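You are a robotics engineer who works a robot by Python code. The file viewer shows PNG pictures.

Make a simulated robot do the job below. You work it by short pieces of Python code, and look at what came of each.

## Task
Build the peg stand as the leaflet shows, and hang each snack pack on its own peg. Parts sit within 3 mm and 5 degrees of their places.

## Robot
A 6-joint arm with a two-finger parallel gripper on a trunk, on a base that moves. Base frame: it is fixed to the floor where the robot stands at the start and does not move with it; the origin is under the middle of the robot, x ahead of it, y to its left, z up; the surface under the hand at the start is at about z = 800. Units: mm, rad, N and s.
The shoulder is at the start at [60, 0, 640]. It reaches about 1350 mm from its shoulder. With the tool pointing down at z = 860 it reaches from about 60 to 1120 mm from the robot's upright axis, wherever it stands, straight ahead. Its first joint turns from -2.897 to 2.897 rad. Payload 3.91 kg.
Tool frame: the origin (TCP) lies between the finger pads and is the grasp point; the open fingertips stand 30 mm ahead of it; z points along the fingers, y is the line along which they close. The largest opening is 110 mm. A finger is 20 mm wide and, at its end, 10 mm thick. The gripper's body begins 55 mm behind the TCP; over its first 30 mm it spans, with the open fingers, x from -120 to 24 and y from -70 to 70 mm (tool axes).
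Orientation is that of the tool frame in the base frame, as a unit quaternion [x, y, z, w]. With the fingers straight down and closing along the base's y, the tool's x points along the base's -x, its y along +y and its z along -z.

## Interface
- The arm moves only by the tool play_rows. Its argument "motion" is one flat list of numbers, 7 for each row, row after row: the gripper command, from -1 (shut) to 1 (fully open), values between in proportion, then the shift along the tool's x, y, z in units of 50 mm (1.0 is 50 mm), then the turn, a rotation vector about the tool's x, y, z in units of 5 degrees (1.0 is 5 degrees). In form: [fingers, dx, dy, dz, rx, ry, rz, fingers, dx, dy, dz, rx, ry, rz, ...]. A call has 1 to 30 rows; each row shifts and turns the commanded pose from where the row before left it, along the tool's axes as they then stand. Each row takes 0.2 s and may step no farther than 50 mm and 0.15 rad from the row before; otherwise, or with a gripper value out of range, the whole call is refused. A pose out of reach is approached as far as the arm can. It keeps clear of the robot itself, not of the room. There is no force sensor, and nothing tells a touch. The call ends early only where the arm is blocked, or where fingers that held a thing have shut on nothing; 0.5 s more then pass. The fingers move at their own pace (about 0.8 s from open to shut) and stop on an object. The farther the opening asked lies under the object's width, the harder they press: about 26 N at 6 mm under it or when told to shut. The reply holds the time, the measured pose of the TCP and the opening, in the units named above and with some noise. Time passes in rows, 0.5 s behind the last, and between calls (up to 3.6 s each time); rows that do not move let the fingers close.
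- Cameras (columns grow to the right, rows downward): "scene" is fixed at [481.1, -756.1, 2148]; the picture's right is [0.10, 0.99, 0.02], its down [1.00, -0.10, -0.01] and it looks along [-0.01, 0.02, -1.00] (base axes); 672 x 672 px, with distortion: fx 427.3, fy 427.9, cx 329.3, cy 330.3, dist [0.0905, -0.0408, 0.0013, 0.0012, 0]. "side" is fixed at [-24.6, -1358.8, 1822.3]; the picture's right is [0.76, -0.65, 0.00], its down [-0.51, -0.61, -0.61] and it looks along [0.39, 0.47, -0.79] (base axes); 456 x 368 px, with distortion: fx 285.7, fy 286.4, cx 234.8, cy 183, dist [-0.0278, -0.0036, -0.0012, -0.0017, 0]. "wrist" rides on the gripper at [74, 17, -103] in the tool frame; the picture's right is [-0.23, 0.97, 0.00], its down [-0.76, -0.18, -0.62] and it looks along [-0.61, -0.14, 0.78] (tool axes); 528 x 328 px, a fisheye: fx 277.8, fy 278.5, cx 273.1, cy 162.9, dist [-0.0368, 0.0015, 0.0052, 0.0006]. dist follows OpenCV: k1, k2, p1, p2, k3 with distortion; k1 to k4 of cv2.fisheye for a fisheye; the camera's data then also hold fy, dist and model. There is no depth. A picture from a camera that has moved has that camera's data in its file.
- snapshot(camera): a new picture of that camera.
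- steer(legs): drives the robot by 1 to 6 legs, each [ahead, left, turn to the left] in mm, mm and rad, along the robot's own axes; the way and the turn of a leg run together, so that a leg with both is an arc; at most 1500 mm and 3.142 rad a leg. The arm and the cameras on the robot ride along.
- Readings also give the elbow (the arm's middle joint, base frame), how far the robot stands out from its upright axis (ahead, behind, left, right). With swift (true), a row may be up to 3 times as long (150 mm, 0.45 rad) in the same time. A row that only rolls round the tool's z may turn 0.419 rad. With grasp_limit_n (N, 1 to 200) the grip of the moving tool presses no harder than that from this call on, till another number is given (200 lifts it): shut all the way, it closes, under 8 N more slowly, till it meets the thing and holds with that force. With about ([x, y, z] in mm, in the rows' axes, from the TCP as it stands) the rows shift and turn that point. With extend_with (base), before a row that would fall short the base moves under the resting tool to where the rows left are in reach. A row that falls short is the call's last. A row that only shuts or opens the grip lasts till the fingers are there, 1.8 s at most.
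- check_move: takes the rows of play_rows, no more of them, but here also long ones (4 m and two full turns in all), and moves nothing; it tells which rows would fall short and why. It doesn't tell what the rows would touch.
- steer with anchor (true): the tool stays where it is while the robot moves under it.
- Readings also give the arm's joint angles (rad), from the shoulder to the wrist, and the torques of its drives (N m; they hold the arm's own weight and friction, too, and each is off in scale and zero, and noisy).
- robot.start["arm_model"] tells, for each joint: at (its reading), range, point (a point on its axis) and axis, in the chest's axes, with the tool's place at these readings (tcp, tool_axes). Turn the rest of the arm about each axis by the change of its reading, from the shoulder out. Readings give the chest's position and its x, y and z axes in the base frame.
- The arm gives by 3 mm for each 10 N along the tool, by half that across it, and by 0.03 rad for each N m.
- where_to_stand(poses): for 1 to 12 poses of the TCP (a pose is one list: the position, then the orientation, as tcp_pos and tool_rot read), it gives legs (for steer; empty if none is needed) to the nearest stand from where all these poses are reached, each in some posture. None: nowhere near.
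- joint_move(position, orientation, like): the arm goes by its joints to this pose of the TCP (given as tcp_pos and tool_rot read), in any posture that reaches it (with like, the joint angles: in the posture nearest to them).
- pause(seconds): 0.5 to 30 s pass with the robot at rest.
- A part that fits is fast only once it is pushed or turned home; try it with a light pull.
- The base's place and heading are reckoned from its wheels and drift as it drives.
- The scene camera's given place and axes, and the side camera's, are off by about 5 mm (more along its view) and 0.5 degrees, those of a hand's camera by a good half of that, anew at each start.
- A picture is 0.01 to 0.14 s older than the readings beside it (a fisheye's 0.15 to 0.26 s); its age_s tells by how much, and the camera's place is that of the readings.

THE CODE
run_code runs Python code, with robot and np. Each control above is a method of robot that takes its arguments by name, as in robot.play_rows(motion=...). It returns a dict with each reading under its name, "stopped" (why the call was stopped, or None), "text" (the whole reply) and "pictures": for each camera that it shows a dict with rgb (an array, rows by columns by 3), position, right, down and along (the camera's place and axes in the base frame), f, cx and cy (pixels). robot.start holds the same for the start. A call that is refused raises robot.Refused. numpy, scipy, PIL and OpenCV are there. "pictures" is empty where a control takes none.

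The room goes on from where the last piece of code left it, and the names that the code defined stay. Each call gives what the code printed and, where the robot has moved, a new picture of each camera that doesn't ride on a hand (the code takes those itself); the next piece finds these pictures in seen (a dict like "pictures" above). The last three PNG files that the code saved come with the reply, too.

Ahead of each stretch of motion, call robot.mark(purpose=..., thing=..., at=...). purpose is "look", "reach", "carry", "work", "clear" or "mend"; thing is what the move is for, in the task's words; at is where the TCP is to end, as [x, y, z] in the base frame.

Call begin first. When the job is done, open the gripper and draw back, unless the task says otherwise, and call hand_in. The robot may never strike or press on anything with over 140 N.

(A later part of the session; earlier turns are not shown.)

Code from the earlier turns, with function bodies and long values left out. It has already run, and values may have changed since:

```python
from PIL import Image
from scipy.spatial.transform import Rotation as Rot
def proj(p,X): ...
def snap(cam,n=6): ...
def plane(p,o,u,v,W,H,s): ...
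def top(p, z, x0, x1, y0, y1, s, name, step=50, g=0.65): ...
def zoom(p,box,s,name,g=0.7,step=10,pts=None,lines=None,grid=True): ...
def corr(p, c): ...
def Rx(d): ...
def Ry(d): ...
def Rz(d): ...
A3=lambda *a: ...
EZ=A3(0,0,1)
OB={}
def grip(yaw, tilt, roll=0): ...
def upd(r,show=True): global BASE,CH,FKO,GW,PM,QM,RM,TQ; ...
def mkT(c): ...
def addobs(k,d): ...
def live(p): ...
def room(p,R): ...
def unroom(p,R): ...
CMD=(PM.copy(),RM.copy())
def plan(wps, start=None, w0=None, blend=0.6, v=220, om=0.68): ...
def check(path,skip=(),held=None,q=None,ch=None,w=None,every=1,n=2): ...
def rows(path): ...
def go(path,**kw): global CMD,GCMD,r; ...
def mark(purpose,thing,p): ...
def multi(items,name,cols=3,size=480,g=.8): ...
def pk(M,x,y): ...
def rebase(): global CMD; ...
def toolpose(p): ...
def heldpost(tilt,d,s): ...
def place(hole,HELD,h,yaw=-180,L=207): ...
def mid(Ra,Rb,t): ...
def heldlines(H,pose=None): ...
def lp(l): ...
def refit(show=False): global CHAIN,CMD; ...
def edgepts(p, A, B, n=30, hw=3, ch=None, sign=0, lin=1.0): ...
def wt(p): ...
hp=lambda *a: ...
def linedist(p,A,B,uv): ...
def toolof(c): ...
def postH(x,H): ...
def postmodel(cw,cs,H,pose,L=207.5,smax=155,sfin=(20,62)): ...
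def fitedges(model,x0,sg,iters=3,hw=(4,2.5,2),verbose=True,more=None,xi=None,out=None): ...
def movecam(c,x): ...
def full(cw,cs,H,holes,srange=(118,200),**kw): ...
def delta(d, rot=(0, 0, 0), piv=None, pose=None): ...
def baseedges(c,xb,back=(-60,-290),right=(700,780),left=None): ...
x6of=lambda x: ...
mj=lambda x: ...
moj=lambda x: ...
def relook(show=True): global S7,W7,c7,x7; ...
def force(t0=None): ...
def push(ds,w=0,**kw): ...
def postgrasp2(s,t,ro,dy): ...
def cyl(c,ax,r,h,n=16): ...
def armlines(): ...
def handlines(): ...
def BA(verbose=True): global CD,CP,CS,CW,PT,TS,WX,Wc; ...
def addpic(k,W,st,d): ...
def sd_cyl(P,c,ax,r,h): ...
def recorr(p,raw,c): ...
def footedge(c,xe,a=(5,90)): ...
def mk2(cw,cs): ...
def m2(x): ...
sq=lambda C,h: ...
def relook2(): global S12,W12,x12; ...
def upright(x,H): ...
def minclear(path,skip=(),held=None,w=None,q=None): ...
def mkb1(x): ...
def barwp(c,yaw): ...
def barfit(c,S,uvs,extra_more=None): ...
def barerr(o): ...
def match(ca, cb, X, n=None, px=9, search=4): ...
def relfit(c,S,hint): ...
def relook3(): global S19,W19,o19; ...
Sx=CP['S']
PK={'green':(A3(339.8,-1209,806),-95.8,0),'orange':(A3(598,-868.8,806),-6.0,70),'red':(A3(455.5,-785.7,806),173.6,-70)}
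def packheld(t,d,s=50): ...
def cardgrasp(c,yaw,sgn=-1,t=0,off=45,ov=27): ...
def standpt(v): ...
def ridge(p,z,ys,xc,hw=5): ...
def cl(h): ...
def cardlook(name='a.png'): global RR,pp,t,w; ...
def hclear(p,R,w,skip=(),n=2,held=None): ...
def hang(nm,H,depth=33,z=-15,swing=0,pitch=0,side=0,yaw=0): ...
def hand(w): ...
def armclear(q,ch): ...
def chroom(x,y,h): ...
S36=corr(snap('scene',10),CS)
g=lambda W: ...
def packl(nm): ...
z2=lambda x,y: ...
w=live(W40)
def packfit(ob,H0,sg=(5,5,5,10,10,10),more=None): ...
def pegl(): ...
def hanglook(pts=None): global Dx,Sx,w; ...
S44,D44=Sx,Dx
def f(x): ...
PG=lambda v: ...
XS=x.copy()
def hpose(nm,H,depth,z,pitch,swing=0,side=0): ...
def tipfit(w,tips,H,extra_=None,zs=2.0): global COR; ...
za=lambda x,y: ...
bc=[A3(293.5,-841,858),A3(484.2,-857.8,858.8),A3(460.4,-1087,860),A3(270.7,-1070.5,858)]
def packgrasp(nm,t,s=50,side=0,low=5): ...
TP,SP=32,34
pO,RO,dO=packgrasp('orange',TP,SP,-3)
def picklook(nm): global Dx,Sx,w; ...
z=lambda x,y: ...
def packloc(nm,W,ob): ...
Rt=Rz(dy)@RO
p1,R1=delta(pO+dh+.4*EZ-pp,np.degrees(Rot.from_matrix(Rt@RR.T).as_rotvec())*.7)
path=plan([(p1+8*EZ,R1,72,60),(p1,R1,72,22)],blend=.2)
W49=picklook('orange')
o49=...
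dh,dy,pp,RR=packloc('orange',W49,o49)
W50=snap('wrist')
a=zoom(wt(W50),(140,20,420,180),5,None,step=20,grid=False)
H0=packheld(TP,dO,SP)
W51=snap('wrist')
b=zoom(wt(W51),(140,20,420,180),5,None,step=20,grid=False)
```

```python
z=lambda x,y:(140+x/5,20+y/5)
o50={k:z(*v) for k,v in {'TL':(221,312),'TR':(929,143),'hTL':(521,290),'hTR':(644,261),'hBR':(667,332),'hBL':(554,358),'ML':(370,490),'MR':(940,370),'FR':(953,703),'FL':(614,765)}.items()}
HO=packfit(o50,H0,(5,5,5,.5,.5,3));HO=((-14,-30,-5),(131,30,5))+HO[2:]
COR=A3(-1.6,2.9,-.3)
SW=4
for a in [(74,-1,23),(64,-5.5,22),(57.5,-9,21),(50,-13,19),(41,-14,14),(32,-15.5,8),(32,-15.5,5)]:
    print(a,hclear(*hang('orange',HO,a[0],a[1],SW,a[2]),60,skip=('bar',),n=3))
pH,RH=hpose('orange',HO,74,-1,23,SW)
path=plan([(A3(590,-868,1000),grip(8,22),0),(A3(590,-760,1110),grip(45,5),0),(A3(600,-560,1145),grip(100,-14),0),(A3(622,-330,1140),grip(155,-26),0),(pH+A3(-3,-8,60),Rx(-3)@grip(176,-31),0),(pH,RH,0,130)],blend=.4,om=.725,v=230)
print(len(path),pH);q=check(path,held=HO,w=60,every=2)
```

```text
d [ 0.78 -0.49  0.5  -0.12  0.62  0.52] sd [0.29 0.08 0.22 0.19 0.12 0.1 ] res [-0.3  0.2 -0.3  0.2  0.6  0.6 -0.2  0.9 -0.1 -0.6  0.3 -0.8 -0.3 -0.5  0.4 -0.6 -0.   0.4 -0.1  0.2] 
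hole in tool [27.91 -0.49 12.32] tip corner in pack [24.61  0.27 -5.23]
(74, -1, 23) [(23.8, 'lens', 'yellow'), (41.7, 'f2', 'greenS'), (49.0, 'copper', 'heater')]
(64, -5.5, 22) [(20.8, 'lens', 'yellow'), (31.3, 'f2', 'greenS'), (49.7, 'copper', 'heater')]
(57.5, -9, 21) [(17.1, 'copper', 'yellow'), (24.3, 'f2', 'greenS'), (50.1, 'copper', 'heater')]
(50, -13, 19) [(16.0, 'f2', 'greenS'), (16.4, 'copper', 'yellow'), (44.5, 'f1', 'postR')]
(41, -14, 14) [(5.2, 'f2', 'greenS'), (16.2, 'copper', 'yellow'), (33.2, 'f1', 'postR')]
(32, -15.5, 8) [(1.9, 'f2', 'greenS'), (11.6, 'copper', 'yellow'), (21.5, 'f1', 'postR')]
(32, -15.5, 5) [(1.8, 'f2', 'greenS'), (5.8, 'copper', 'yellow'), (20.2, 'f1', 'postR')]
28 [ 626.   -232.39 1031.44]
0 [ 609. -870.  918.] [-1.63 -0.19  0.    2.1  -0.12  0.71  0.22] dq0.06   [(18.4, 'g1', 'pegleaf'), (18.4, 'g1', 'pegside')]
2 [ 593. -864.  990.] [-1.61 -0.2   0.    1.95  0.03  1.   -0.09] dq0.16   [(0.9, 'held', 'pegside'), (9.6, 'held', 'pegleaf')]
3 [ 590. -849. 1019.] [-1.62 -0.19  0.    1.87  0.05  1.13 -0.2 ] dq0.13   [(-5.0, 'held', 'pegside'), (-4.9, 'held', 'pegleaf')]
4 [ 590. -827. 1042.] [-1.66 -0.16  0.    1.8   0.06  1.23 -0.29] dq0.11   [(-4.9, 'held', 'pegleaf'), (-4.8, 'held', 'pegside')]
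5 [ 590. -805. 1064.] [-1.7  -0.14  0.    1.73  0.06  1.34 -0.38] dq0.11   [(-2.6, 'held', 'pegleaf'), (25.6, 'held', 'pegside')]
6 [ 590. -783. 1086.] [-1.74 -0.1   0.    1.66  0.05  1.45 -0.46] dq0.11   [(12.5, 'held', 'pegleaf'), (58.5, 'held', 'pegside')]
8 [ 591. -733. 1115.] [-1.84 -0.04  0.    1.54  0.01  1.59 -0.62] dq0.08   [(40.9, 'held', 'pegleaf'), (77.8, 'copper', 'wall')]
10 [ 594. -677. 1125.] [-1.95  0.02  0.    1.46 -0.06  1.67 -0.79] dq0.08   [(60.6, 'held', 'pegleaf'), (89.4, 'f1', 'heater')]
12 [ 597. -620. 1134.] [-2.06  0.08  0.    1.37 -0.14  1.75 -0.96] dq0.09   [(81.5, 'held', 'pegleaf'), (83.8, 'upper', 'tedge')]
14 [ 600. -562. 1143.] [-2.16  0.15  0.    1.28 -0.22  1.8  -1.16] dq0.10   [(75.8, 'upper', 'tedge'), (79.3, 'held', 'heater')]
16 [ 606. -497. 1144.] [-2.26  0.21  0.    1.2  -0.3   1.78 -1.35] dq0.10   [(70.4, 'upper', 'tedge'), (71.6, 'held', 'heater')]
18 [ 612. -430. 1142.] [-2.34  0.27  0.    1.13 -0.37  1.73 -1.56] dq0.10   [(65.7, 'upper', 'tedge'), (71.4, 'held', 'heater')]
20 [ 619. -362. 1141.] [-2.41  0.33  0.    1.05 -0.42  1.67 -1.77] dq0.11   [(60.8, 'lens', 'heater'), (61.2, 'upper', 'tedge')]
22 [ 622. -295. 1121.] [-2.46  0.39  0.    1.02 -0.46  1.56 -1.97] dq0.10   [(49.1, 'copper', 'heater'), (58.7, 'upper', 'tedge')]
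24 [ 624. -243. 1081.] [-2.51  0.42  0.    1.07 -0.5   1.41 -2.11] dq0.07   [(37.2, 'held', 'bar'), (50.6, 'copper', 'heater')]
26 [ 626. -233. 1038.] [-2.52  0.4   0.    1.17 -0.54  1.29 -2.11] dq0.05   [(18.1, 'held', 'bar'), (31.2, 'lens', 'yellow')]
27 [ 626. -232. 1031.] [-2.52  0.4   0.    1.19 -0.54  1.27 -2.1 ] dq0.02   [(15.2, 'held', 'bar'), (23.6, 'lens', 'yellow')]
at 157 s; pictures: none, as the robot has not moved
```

```python
path=plan([(A3(565,-878,1000),grip(6,22),0),(A3(560,-850,1100),grip(32,8),0),(A3(590,-700,1140),grip(75,-6),0),(A3(605,-520,1145),grip(115,-17),0),(A3(622,-330,1140),grip(157,-26),0),(pH+A3(-3,-8,60),Rx(-3)@grip(176,-31),0),(pH,RH,0,130)],blend=.4,om=.725,v=230)
print(len(path),pH);q=check(path,held=HO,w=60,every=2);print(minclear(path[:-3],held=HO,w=60))
```

```text
29 [ 626.   -232.39 1031.44]
0 [ 606. -872.  917.] [-1.63 -0.2   0.    2.1  -0.13  0.7   0.23] dq0.05   [(20.3, 'g1', 'pegside'), (20.4, 'f1', 'pegleaf')]
2 [ 574. -876.  984.] [-1.59 -0.24  0.    1.99  0.01  0.98 -0.04] dq0.16   [(19.1, 'held', 'pegside'), (23.9, 'held', 'pegleaf')]
3 [ 565. -873. 1017.] [-1.58 -0.24  0.    1.92  0.05  1.12 -0.17] dq0.14   [(7.3, 'held', 'pegside'), (7.5, 'held', 'pegleaf')]
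4 [ 563. -865. 1045.] [-1.59 -0.22  0.    1.85  0.06  1.24 -0.28] dq0.13   [(16.3, 'held', 'pegside'), (16.4, 'held', 'pegleaf')]
6 [ 562. -845. 1094.] [-1.63 -0.16  0.    1.7   0.06  1.47 -0.48] dq0.10   [(33.1, 'held', 'pegleaf'), (33.1, 'held', 'pegside')]
8 [ 571. -797. 1114.] [-1.73 -0.11  0.    1.6   0.02  1.59 -0.64] dq0.08   [(48.5, 'held', 'pegleaf'), (75.2, 'held', 'pegside')]
10 [ 581. -743. 1128.] [-1.84 -0.04  0.    1.51 -0.04  1.68 -0.8 ] dq0.08   [(63.9, 'held', 'pegleaf'), (84.1, 'f1', 'heater')]
12 [ 591. -686. 1140.] [-1.96  0.03  0.    1.42 -0.1   1.75 -0.97] dq0.08   [(80.5, 'held', 'pegleaf'), (90.7, 'upper', 'tedge')]
14 [ 597. -617. 1142.] [-2.08  0.09  0.    1.35 -0.18  1.77 -1.13] dq0.08   [(82.7, 'upper', 'tedge'), (85.6, 'held', 'heater')]
16 [ 603. -547. 1144.] [-2.19  0.16  0.    1.27 -0.26  1.78 -1.31] dq0.09   [(73.3, 'held', 'heater'), (75.2, 'upper', 'tedge')]
18 [ 609. -476. 1144.] [-2.29  0.22  0.    1.19 -0.34  1.75 -1.5 ] dq0.09   [(69.3, 'held', 'heater'), (69.4, 'upper', 'tedge')]
20 [ 615. -405. 1142.] [-2.37  0.29  0.    1.11 -0.39  1.69 -1.69] dq0.10   [(64.7, 'upper', 'tedge'), (66.3, 'lens', 'heater')]
22 [ 621. -334. 1136.] [-2.43  0.35  0.    1.04 -0.44  1.61 -1.89] dq0.10   [(55.6, 'lens', 'heater'), (60.2, 'upper', 'tedge')]
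24 [ 623. -264. 1103.] [-2.49  0.41  0.    1.04 -0.48  1.48 -2.07] dq0.08   [(45.2, 'copper', 'heater'), (45.2, 'held', 'bar')]
26 [ 625. -236. 1056.] [-2.51  0.41  0.    1.13 -0.52  1.34 -2.11] dq0.07   [(26.0, 'held', 'bar'), (41.6, 'held', 'greenS')]
28 [ 626. -232. 1031.] [-2.52  0.4   0.    1.19 -0.54  1.27 -2.1 ] dq0.02   [(15.2, 'held', 'bar'), (23.6, 'lens', 'yellow')]
(7.3, 'held', 'pegside')
at 157 s; pictures: none, as the robot has not moved
```

```python
path=plan([(A3(555,-892,1000),grip(2,20),0),(A3(555,-860,1100),grip(30,7),0),(A3(590,-700,1140),grip(75,-6),0),(A3(605,-520,1145),grip(115,-17),0),(A3(622,-330,1140),grip(157,-26),0),(pH+A3(-3,-8,60),Rx(-3)@grip(176,-31),0),(pH,RH,0,140)],blend=.4,om=.725,v=230)
mc=minclear(path[:-3],held=HO,w=60);print(len(path),mc)
assert len(path)<=29 and mc[0]>18
mark('carry','orange snack pack',pH)
go(path+[path[-1]]);TQ0=TQ.copy()
W52=hanglook()
```

```text
29 (21.6, 'g1', 'pegside')
t 164.4 room [ 627.7 -234.8 1029.6] err [ 1.7 -2.4 -1.8] [ 0.06 -0.13 -0.05] w 59.2 tq [  2.03 -52.66   0.77 -27.68  -0.12  -0.24   0.18] None ["joints allow a turn about the tool's z of: [5.061, -0.873]"]
at 164 s; pictures: scene, side, a.png, b.png, c.png
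```

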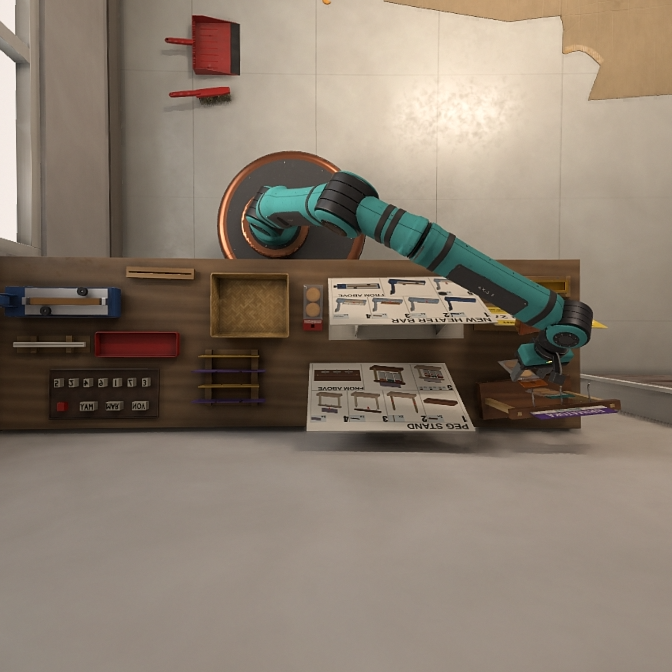

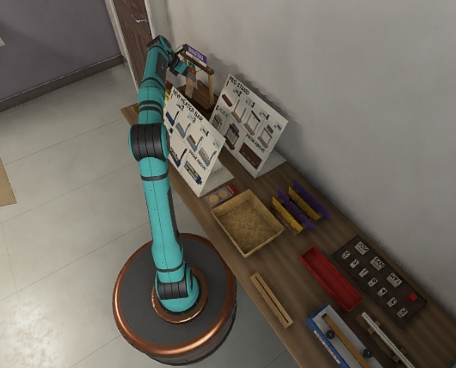

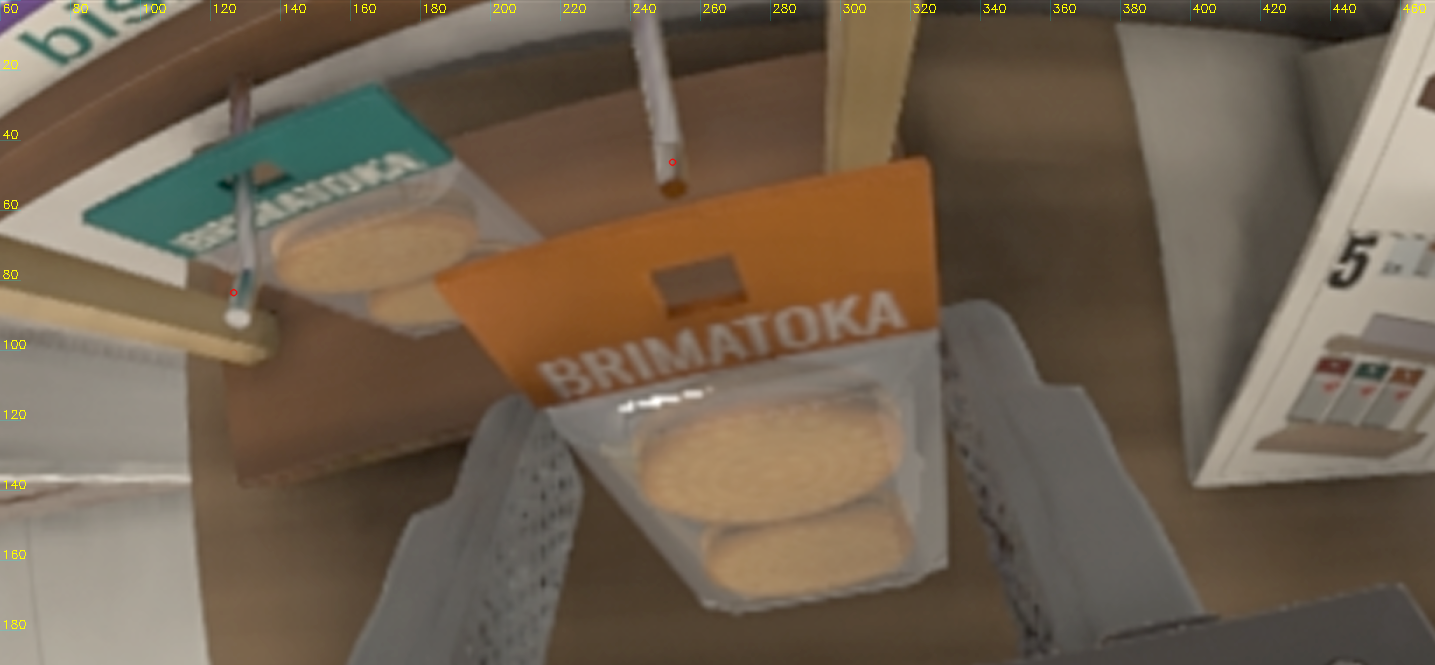

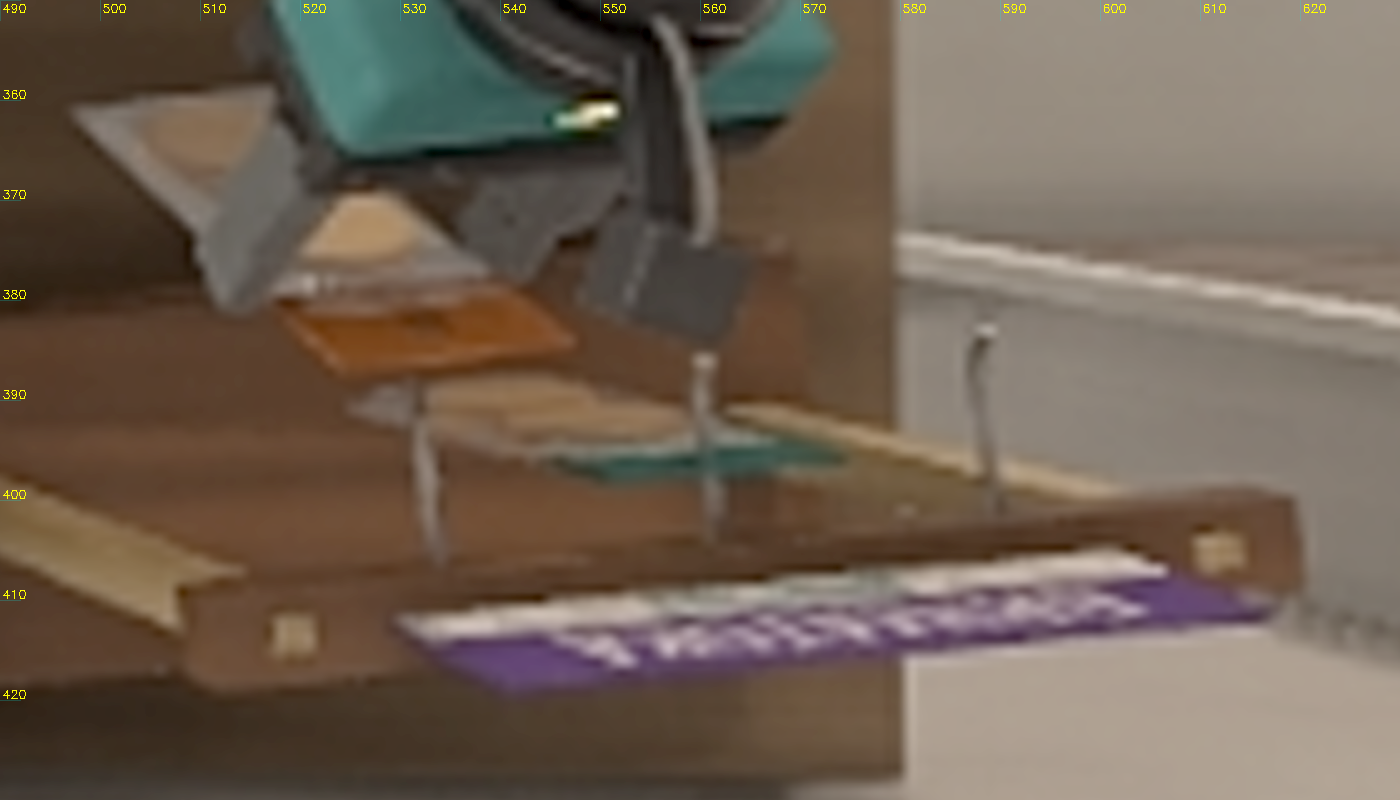

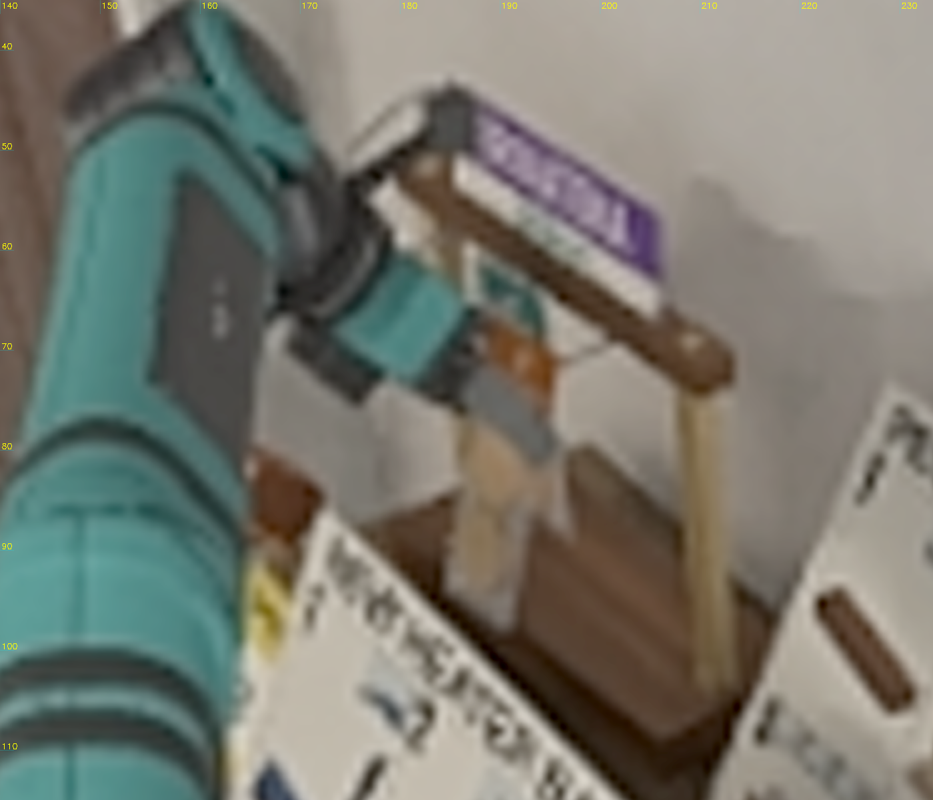

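```python
c2=tipfit(w,{0:za(238,318),70:za(674,187)},HO,[((12,0,XS[7]),za(241,82),1.5)])
for dep in(32,):
    print([proj(Sx,standpt((dep,y,-16.3-s))).round(1) for y,s in((30,130),(30,-13.5),(-30,-13.5))])
print([ (proj(w,standpt((32,y,-16.3-s))+A3(-3.5,0,0))-(60,0))*3.5 for y,s in((30,-13.5),(-30,-13.5),(30,20.5),(-30,20.5),(-30,130))])
```

```text
off [-3.44  0.49 -0.84] sd [0.24 0.22 0.56] res [-0.4 -1.4  0.3  1.4 -0.7  0.1 -0.4 -0.4 -1.1] 
hole in stand (depth,side,z) [73.47 71.28 -1.38] COR [-2.14  4.18  0.08] pack rot [  3.93 -23.01  -0.73]
[array([524.2, 389.9]), array([551.3, 397.5]), array([575.5, 395.3])]
[array([373.41,  89.8 ]), array([ 73.85, 221.52]), array([453.07, 160.2 ]), array([182.81, 258.55]), array([399.09, 335.73])]
at 164 s; pictures: none, as the robot has not moved
```

```python
COR=A3(-2.0,4.0,0)
mark('carry','orange snack pack',hpose('orange',HO,31.5,-15.2,8,SW)[0])
path=plan([hpose('orange',HO,65,-5.5,22,SW)+(0,35),hpose('orange',HO,57.5,-9,21,SW)+(0,25),hpose('orange',HO,50,-13,19,SW)+(0,25),hpose('orange',HO,41,-13.8,14,SW)+(0,30),hpose('orange',HO,31.5,-15.0,8,SW+1)+(0,30)],blend=.2)
go(path+[path[-1]]);print(force())
W53=hanglook();zoom(w,(160,20,330,130),8,'c.png',step=10,grid=False);0
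```

```text
t 166.9 room [ 672.7 -232.8 1008.9] err [ 2.1 -1.1 -1.3] [ 0.05 -0.13 -0.22] w 59.2 tq [  2.42 -54.08   0.5  -27.28  -0.31  -0.35   0.13] None ["joints allow a turn about the tool's z of: [4.887, -1.047]"]
[ 0.22  0.76 -0.55]
at 167 s; pictures: scene, side, a.png, b.png, c.png
```

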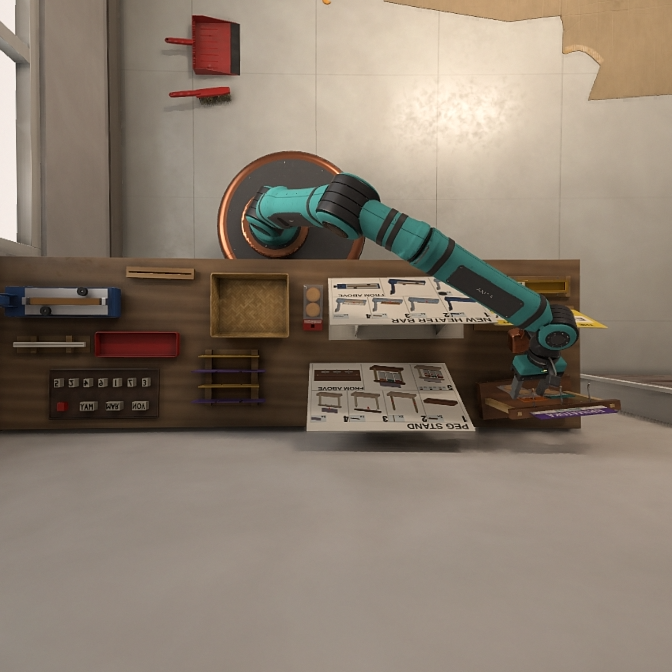

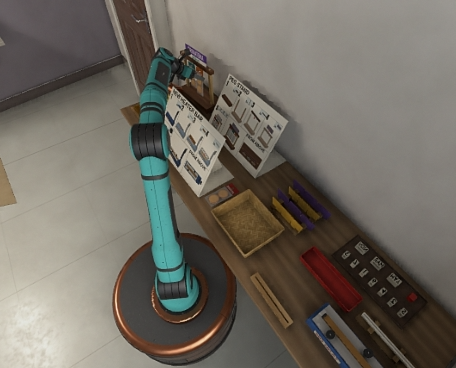

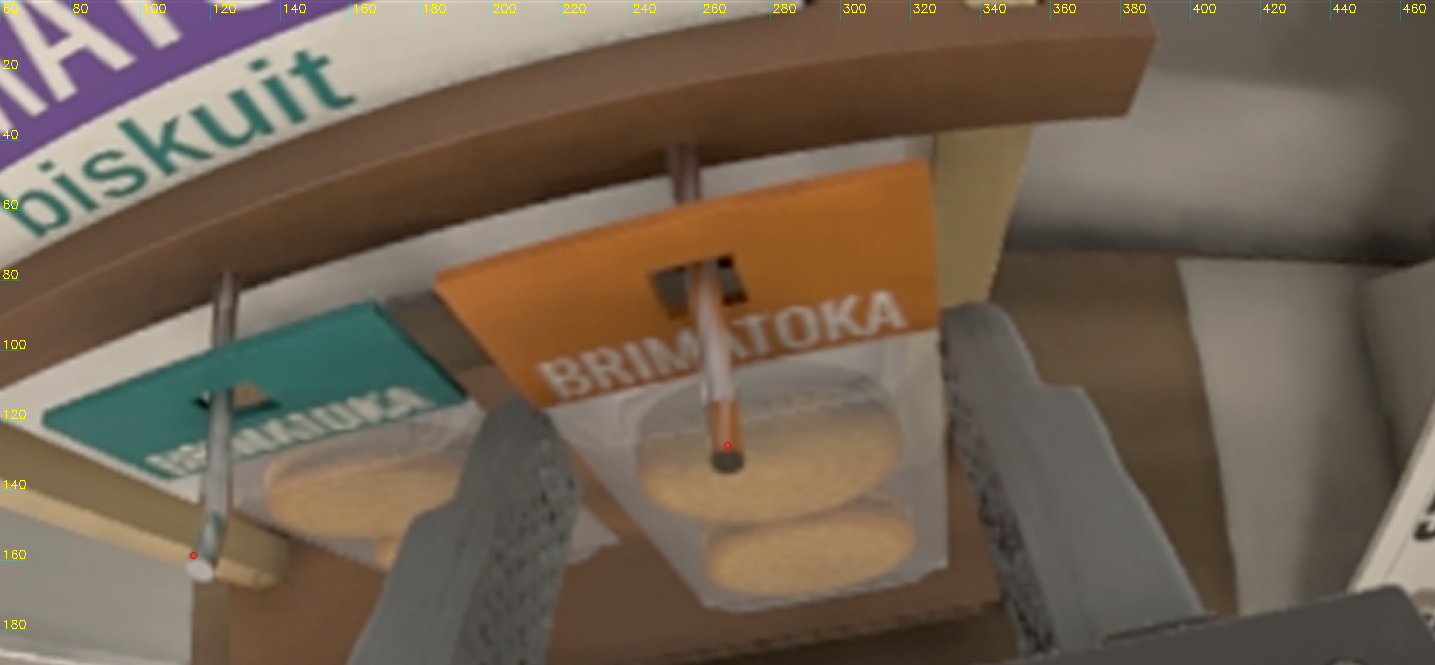

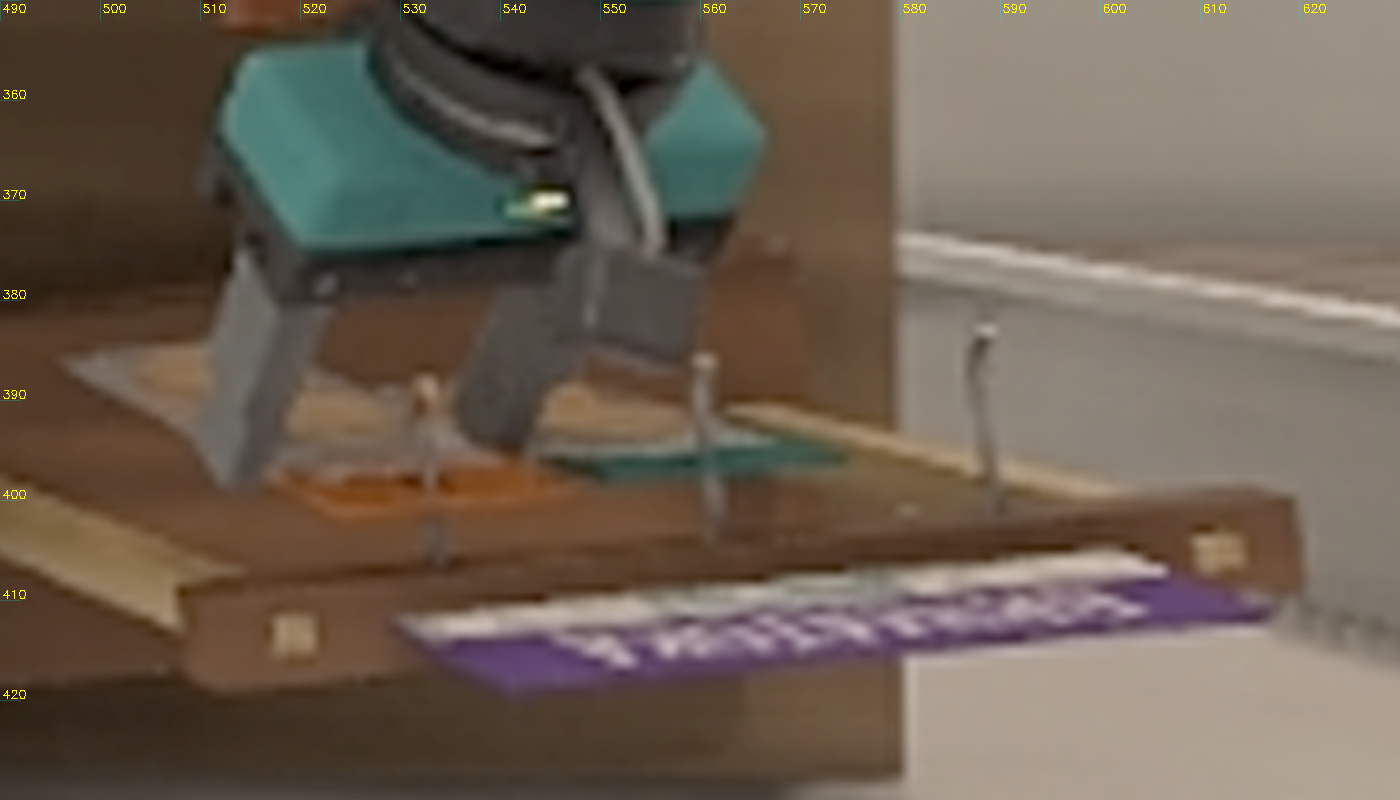

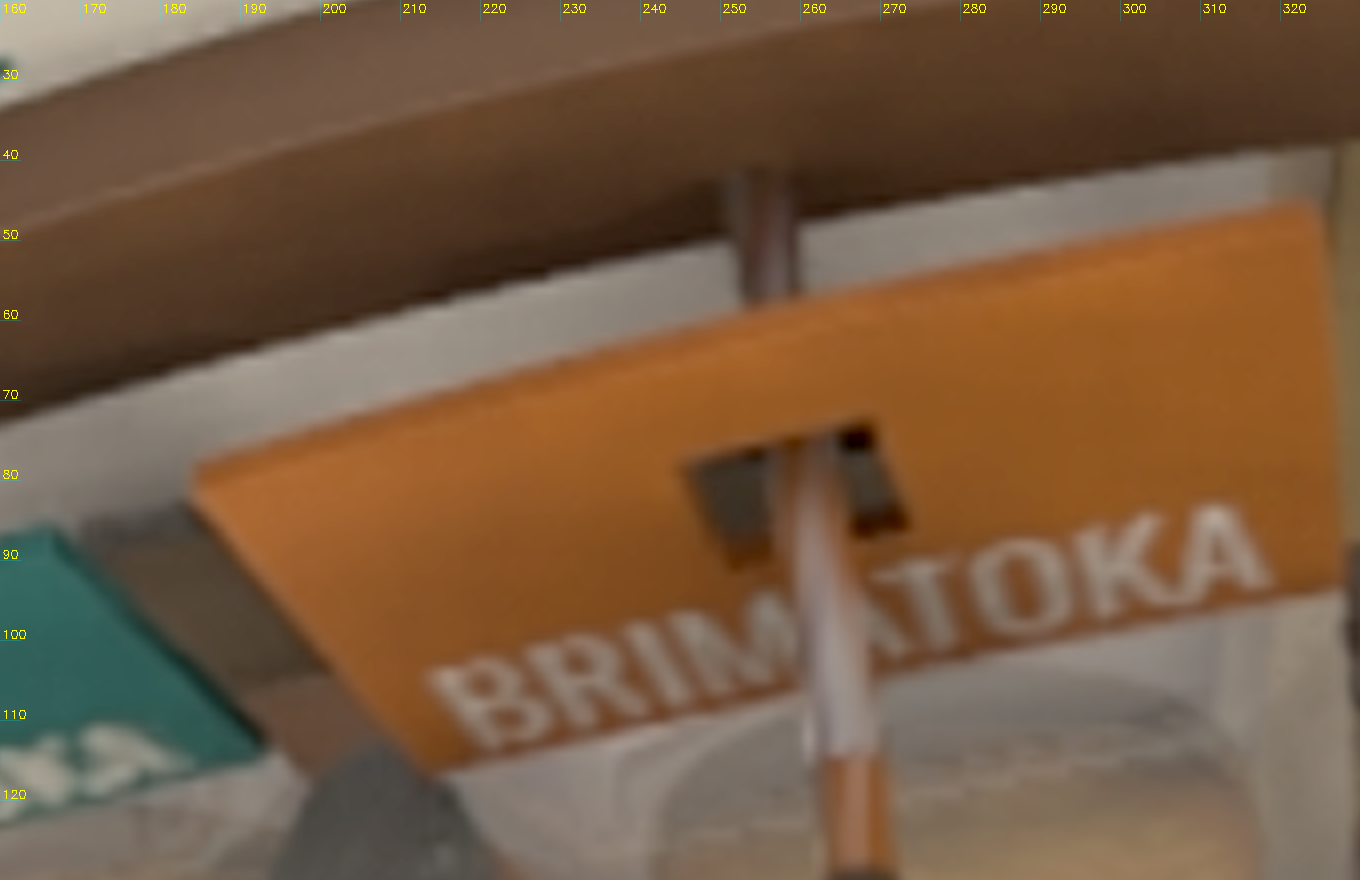

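```python
c2=tipfit(w,{0:za(200,570),70:za(727,461)},HO,[((12,0,XS[7]),za(228,277),1),((12,70,XS[7]),za(683,150),1)])
PK['red']=(A3(455.5,-785.7,805),173.6,-70)
OB['hedge']=np.linspace(PT['HLbr'],PT['HLtr'],200);print(PT['HLbr'],PT['HLtr'],PT['HFr'],PT['rc1'],PT['rc2'])
top(Sx,805,270,530,-880,-690,5,'a.png',step=20)
for t_ in(35,38,41):
  for s in(35,):
    for side in(3,5,7):
        p,R,d=packgrasp('red',t_,s,side);H=packheld(t_,d,s);need=[]
        for dep,zz in((65,-6),(32,-15.5)):
            for pi in range(2,40,1):
                if hclear(*hang('red',H,dep,zz,-5,pi),60,skip=('bar','greenS'))[0][0]>=9:break
            need.append(pi)
        print(t_,s,side,hclear(p,R,66+2*side,n=5,skip=('basket','heater')),need)
for k,X in(('HLbr',PT['HLbr']),('HLtr',PT['HLtr']),('HFr',PT['HFr']),('b0',bc[0]),('b1',bc[1])):print(k,Rz(-173.6)@(X-PK['red'][0]))
```

```text
off [-1.24  0.36 -1.26] sd [0.17 0.16 0.37] res [-0.4 -1.2  0.4  0.9 -0.2  0.1 -0.6 -0.1 -0.1 -0.2  0.5] 
hole in stand (depth,side,z) [ 31.5   69.24 -15.38] COR [-1.99  3.24  0.38] pack rot [ 4.97 -8.15 -0.6 ]
[ 311.2  -724.71  807.53] [ 461.89 -737.36 1063.85] [ 502.35 -740.12  803.04] [ 404.6  -780.5   809.22] [ 357.3  -775.02  808.62]
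35 35 3 [(2.5, 'copper', 'hedge'), (8.0, 'body', 'rim'), (17.9, 'cam', 'pegleaf'), (17.9, 'cam', 'pegside'), (77.1, 'body', 'gus1')] [17, 9]
35 35 5 [(4.5, 'copper', 'hedge'), (6.2, 'body', 'rim'), (18.0, 'cam', 'pegleaf'), (18.0, 'cam', 'pegside'), (79.1, 'body', 'gus1')] [17, 9]
35 35 7 [(4.5, 'body', 'rim'), (6.5, 'copper', 'hedge'), (18.2, 'cam', 'pegleaf'), (18.2, 'cam', 'pegside'), (78.6, 'body', 'rack')] [17, 9]
38 35 3 [(2.6, 'copper', 'hedge'), (7.5, 'body', 'rim'), (11.0, 'cam', 'pegside'), (11.1, 'cam', 'pegleaf'), (77.2, 'body', 'gus1')] [14, 5]
38 35 5 [(4.6, 'copper', 'hedge'), (5.5, 'body', 'rim'), (11.1, 'cam', 'pegleaf'), (11.1, 'cam', 'pegside'), (78.5, 'body', 'rack')] [14, 5]
38 35 7 [(3.5, 'body', 'rim'), (6.6, 'copper', 'hedge'), (11.5, 'cam', 'pegleaf'), (11.5, 'cam', 'pegside'), (76.6, 'body', 'rack')] [14, 5]
41 35 3 [(2.7, 'copper', 'hedge'), (4.5, 'cam', 'pegleaf'), (4.5, 'cam', 'pegside'), (7.5, 'body', 'rim'), (77.3, 'body', 'gus1')] [11, 2]
41 35 5 [(4.5, 'cam', 'pegleaf'), (4.5, 'cam', 'pegside'), (4.7, 'copper', 'hedge'), (5.5, 'body', 'rim'), (76.8, 'body', 'rack')] [11, 2]
41 35 7 [(3.5, 'body', 'rim'), (5.3, 'cam', 'pegside'), (5.4, 'cam', 'pegleaf'), (6.7, 'copper', 'hedge'), (74.9, 'body', 'rack')] [11, 2]
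HLbr [150.2  -44.53   2.53]
HLtr [ -0.97 -48.75 258.85]
HFr [-41.48 -50.52  -1.96]
b0 [154.83  73.01  53.  ]
b1 [-36.56  68.45  53.8 ]
at 167 s; pictures: a.png
```

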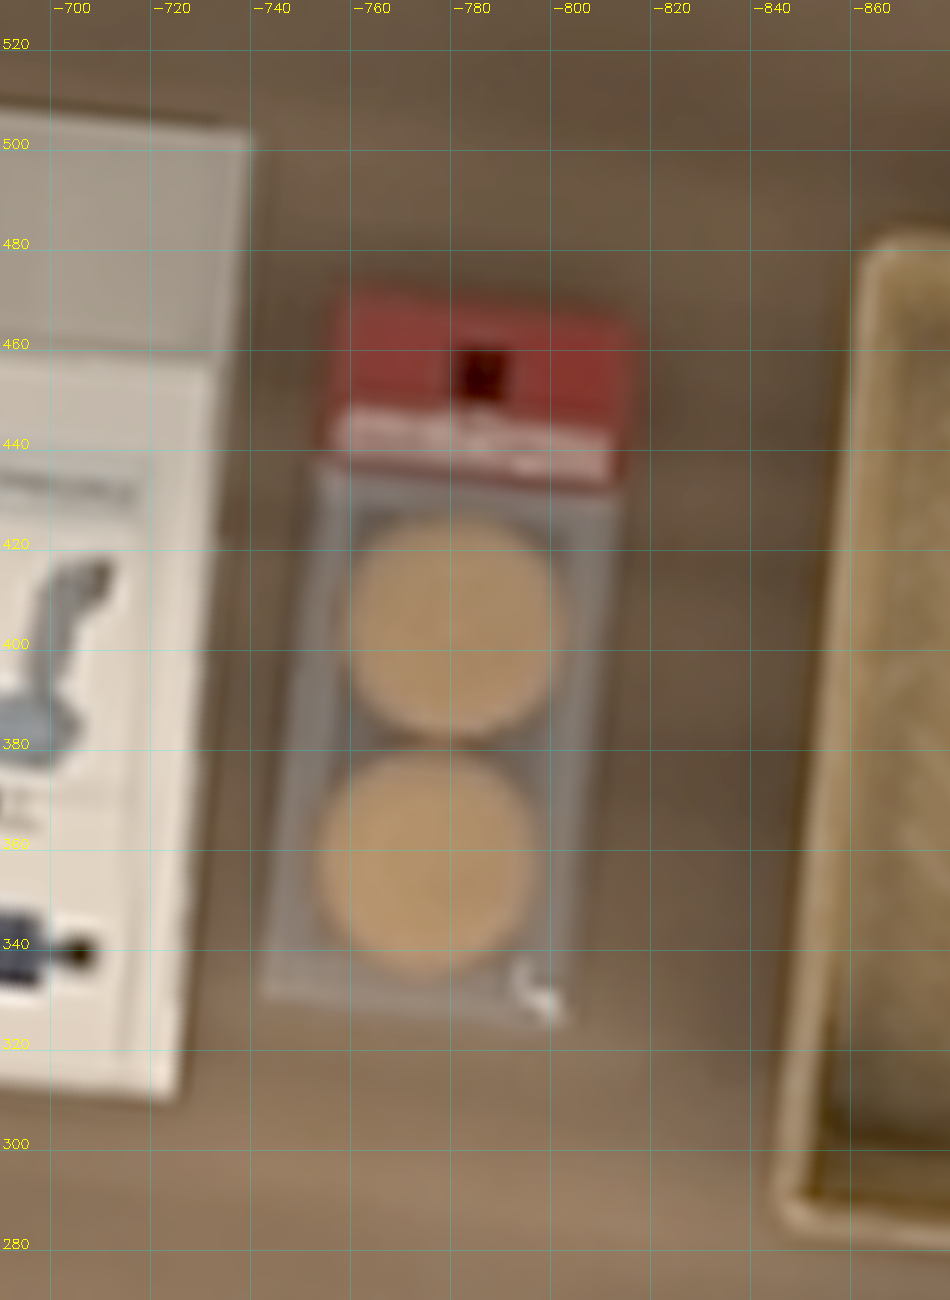

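```python
p1,R1=delta((-.8,-.9,-.4))
mark('clear','orange snack pack',p1+A3(-44,-4,70))
go([(p1,R1,0),(p1,R1,64)]+plan([(p1+A3(-16,-1,16),R1,64,55),(p1+A3(-44,-4,70),Rx(3)@Ry(12)@R1,68,170)],start=(p1,R1),w0=64,blend=.2))
W54=hanglook([])
```

```text
t 169.0 room [ 628.5 -237.  1076.6] err [ 2.8 -0.4 -3.2] [0.04 0.1  0.04] w 67.1 tq [  2.04 -51.95   0.75 -27.2   -0.11  -0.33   0.22] None ["joints allow a turn about the tool's z of: [5.061, -0.873]"]
at 170 s; pictures: scene, side, a.png, b.png, c.png
```

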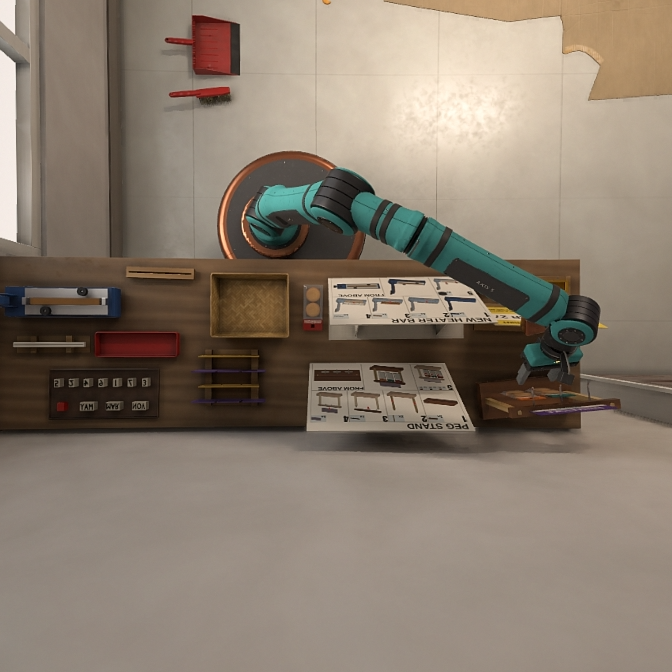

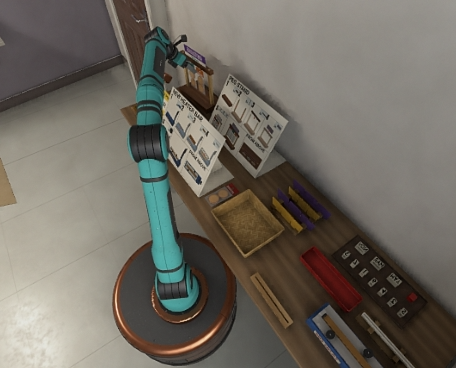

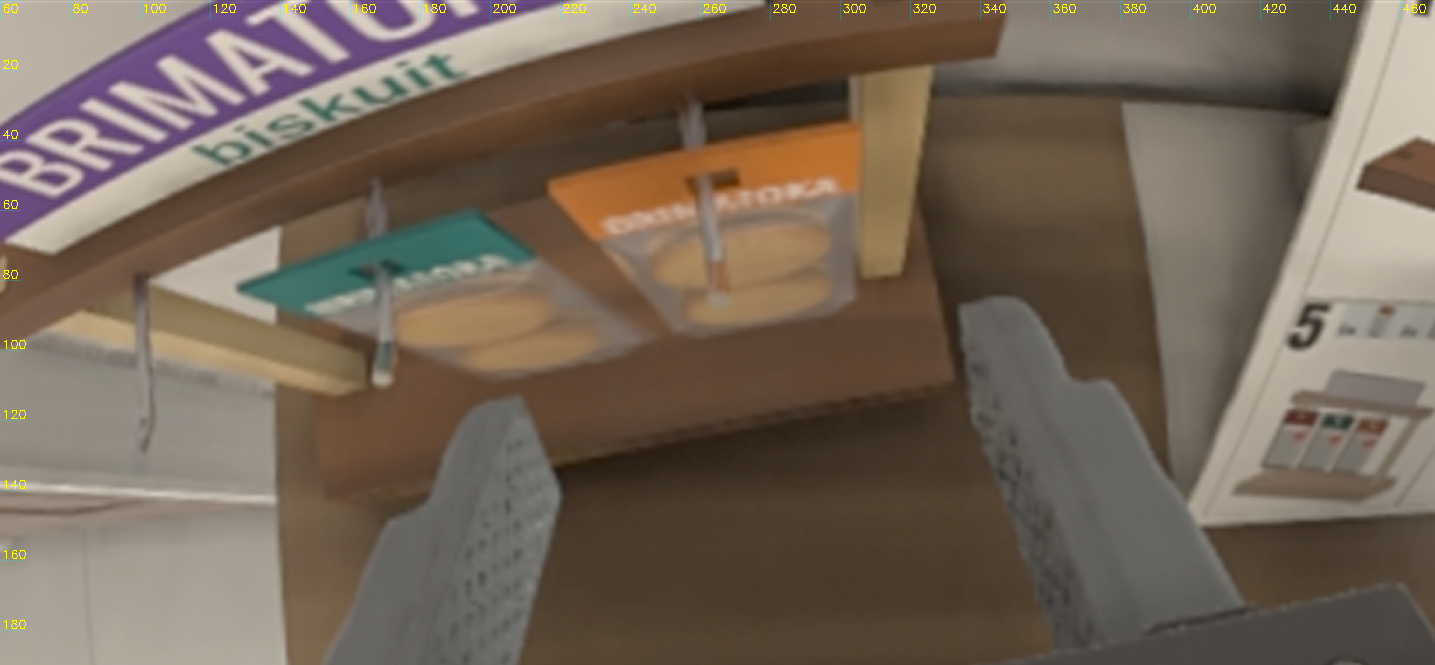

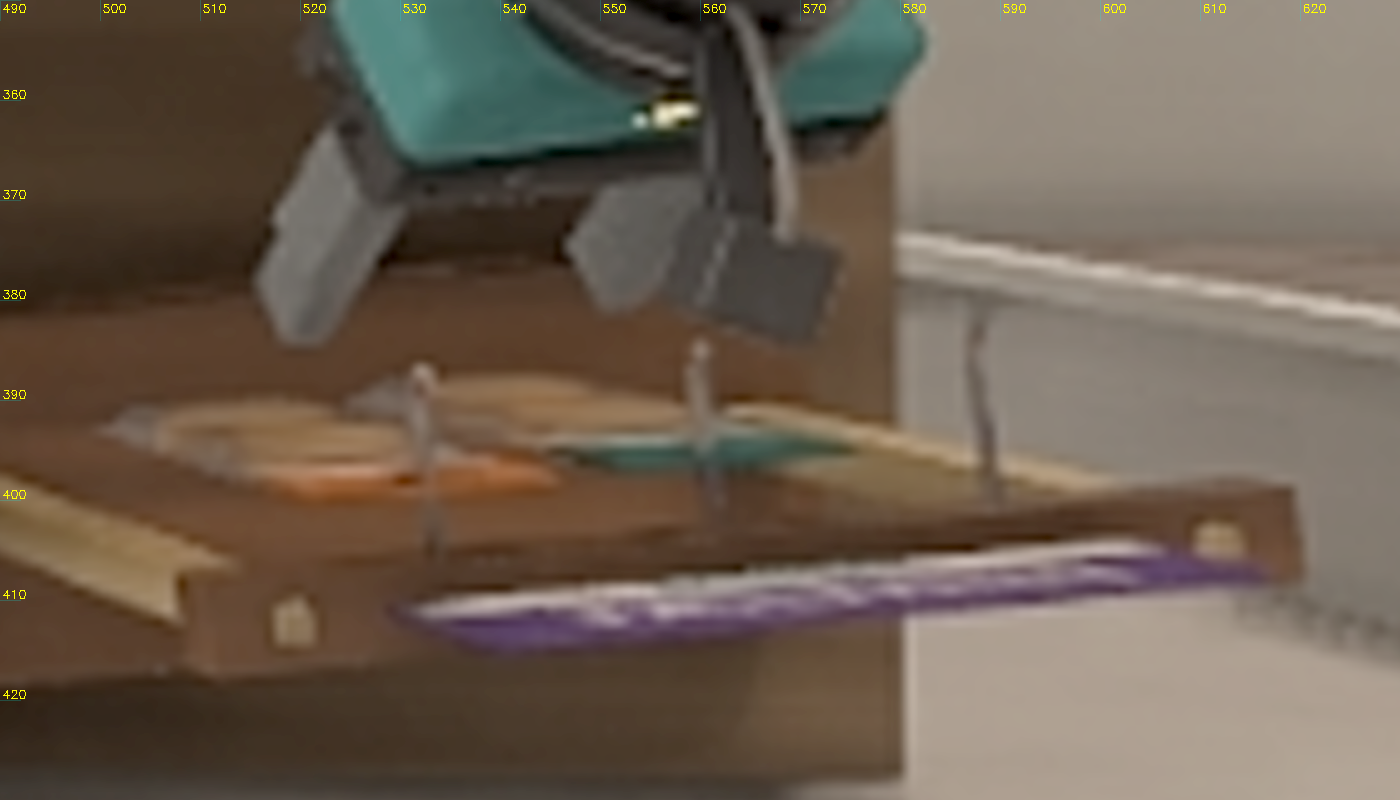

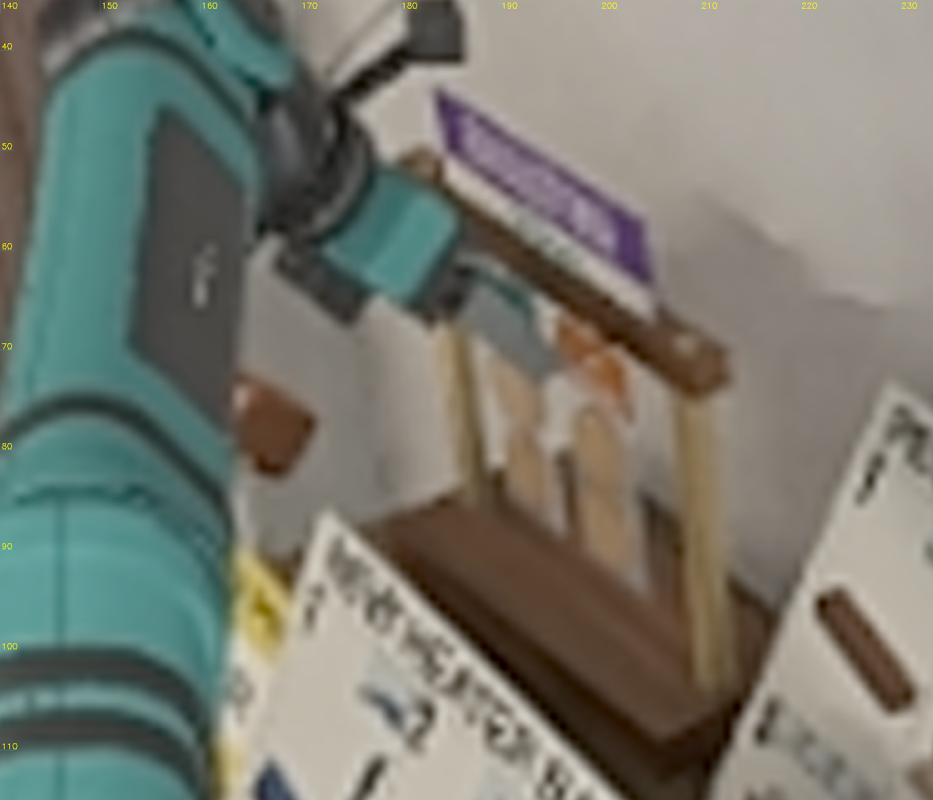

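```python
S55=corr(snap('scene',20),CS);D55=corr(snap('side',20),CD)
def bright(p,X,half=10):
    X=np.array(X,float)
    for i in range(3):
        im=plane(p,X-A3(half,half,0),A3(1,0,0),A3(0,1,0),2*half,2*half,5).astype(float);g=im[...,1]
        m=np.clip(g-(np.percentile(g,20)*.6+np.percentile(g,97)*.4),0,None);yy,xx=np.mgrid[:m.shape[0],:m.shape[1]]
        X=X+A3((m*xx).sum()/m.sum()/5-half,(m*yy).sum()/m.sum()/5-half,0)
    return X
def standstate(S):
    t=[bright(S,standpt((0,y,0))) for y in(115,-115)];print('tenons',t[0],t[1],'vs holes',t[0][:2]-(731.1,-278.6),t[1][:2]-(730.5,-49.1))
    c=(t[0]+t[1])/2
    # rear top edge of the card against the pale floor
    im=plane(S,c+A3(-15,25,52.5),A3(1,0,0),Rz(.4)@A3(0,1,0),30,55,5).astype(float)[...,1].mean(0);g=np.gradient(im);k=g.argmax();ww=np.clip(g-.4*g[k],0,None)*(abs(np.arange(len(g))-k)<20)
    e=(ww*np.arange(len(g))).sum()/ww.sum()/5-15;print('card top offset',e-1.5,'lean deg',np.degrees((e-1.5)/58))
for S in(S36,S44,S55):standstate(S)
Image.fromarray(np.vstack([zoom(S,(470,370,630,428),9,None,step=10,grid=False) for S in(S36,S55)])).save('a.png')
print(PT['holeR'],PT['holeL'])
```

```text
tenons [ 731.61 -278.99 1038.3 ] [ 730.3   -50.69 1038.3 ] vs holes [ 0.51 -0.39] [-0.2  -1.59]
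card top offset 2.9567933077128075 lean deg 2.920892714215007
tenons [ 731.99 -278.96 1038.3 ] [ 730.36  -50.61 1038.3 ] vs holes [ 0.89 -0.36] [-0.14 -1.51]
card top offset 2.7989756996528534 lean deg 2.7649912853411243
tenons [ 728.63 -278.57 1038.3 ] [ 727.93  -50.27 1038.3 ] vs holes [-2.47  0.03] [-2.57 -1.17]
card top offset -2.1625452015416577 lean deg -2.136288156113879
[ 731.11 -278.65  831.44] [730.56 -49.05 831.34]
at 170 s; pictures: a.png
```

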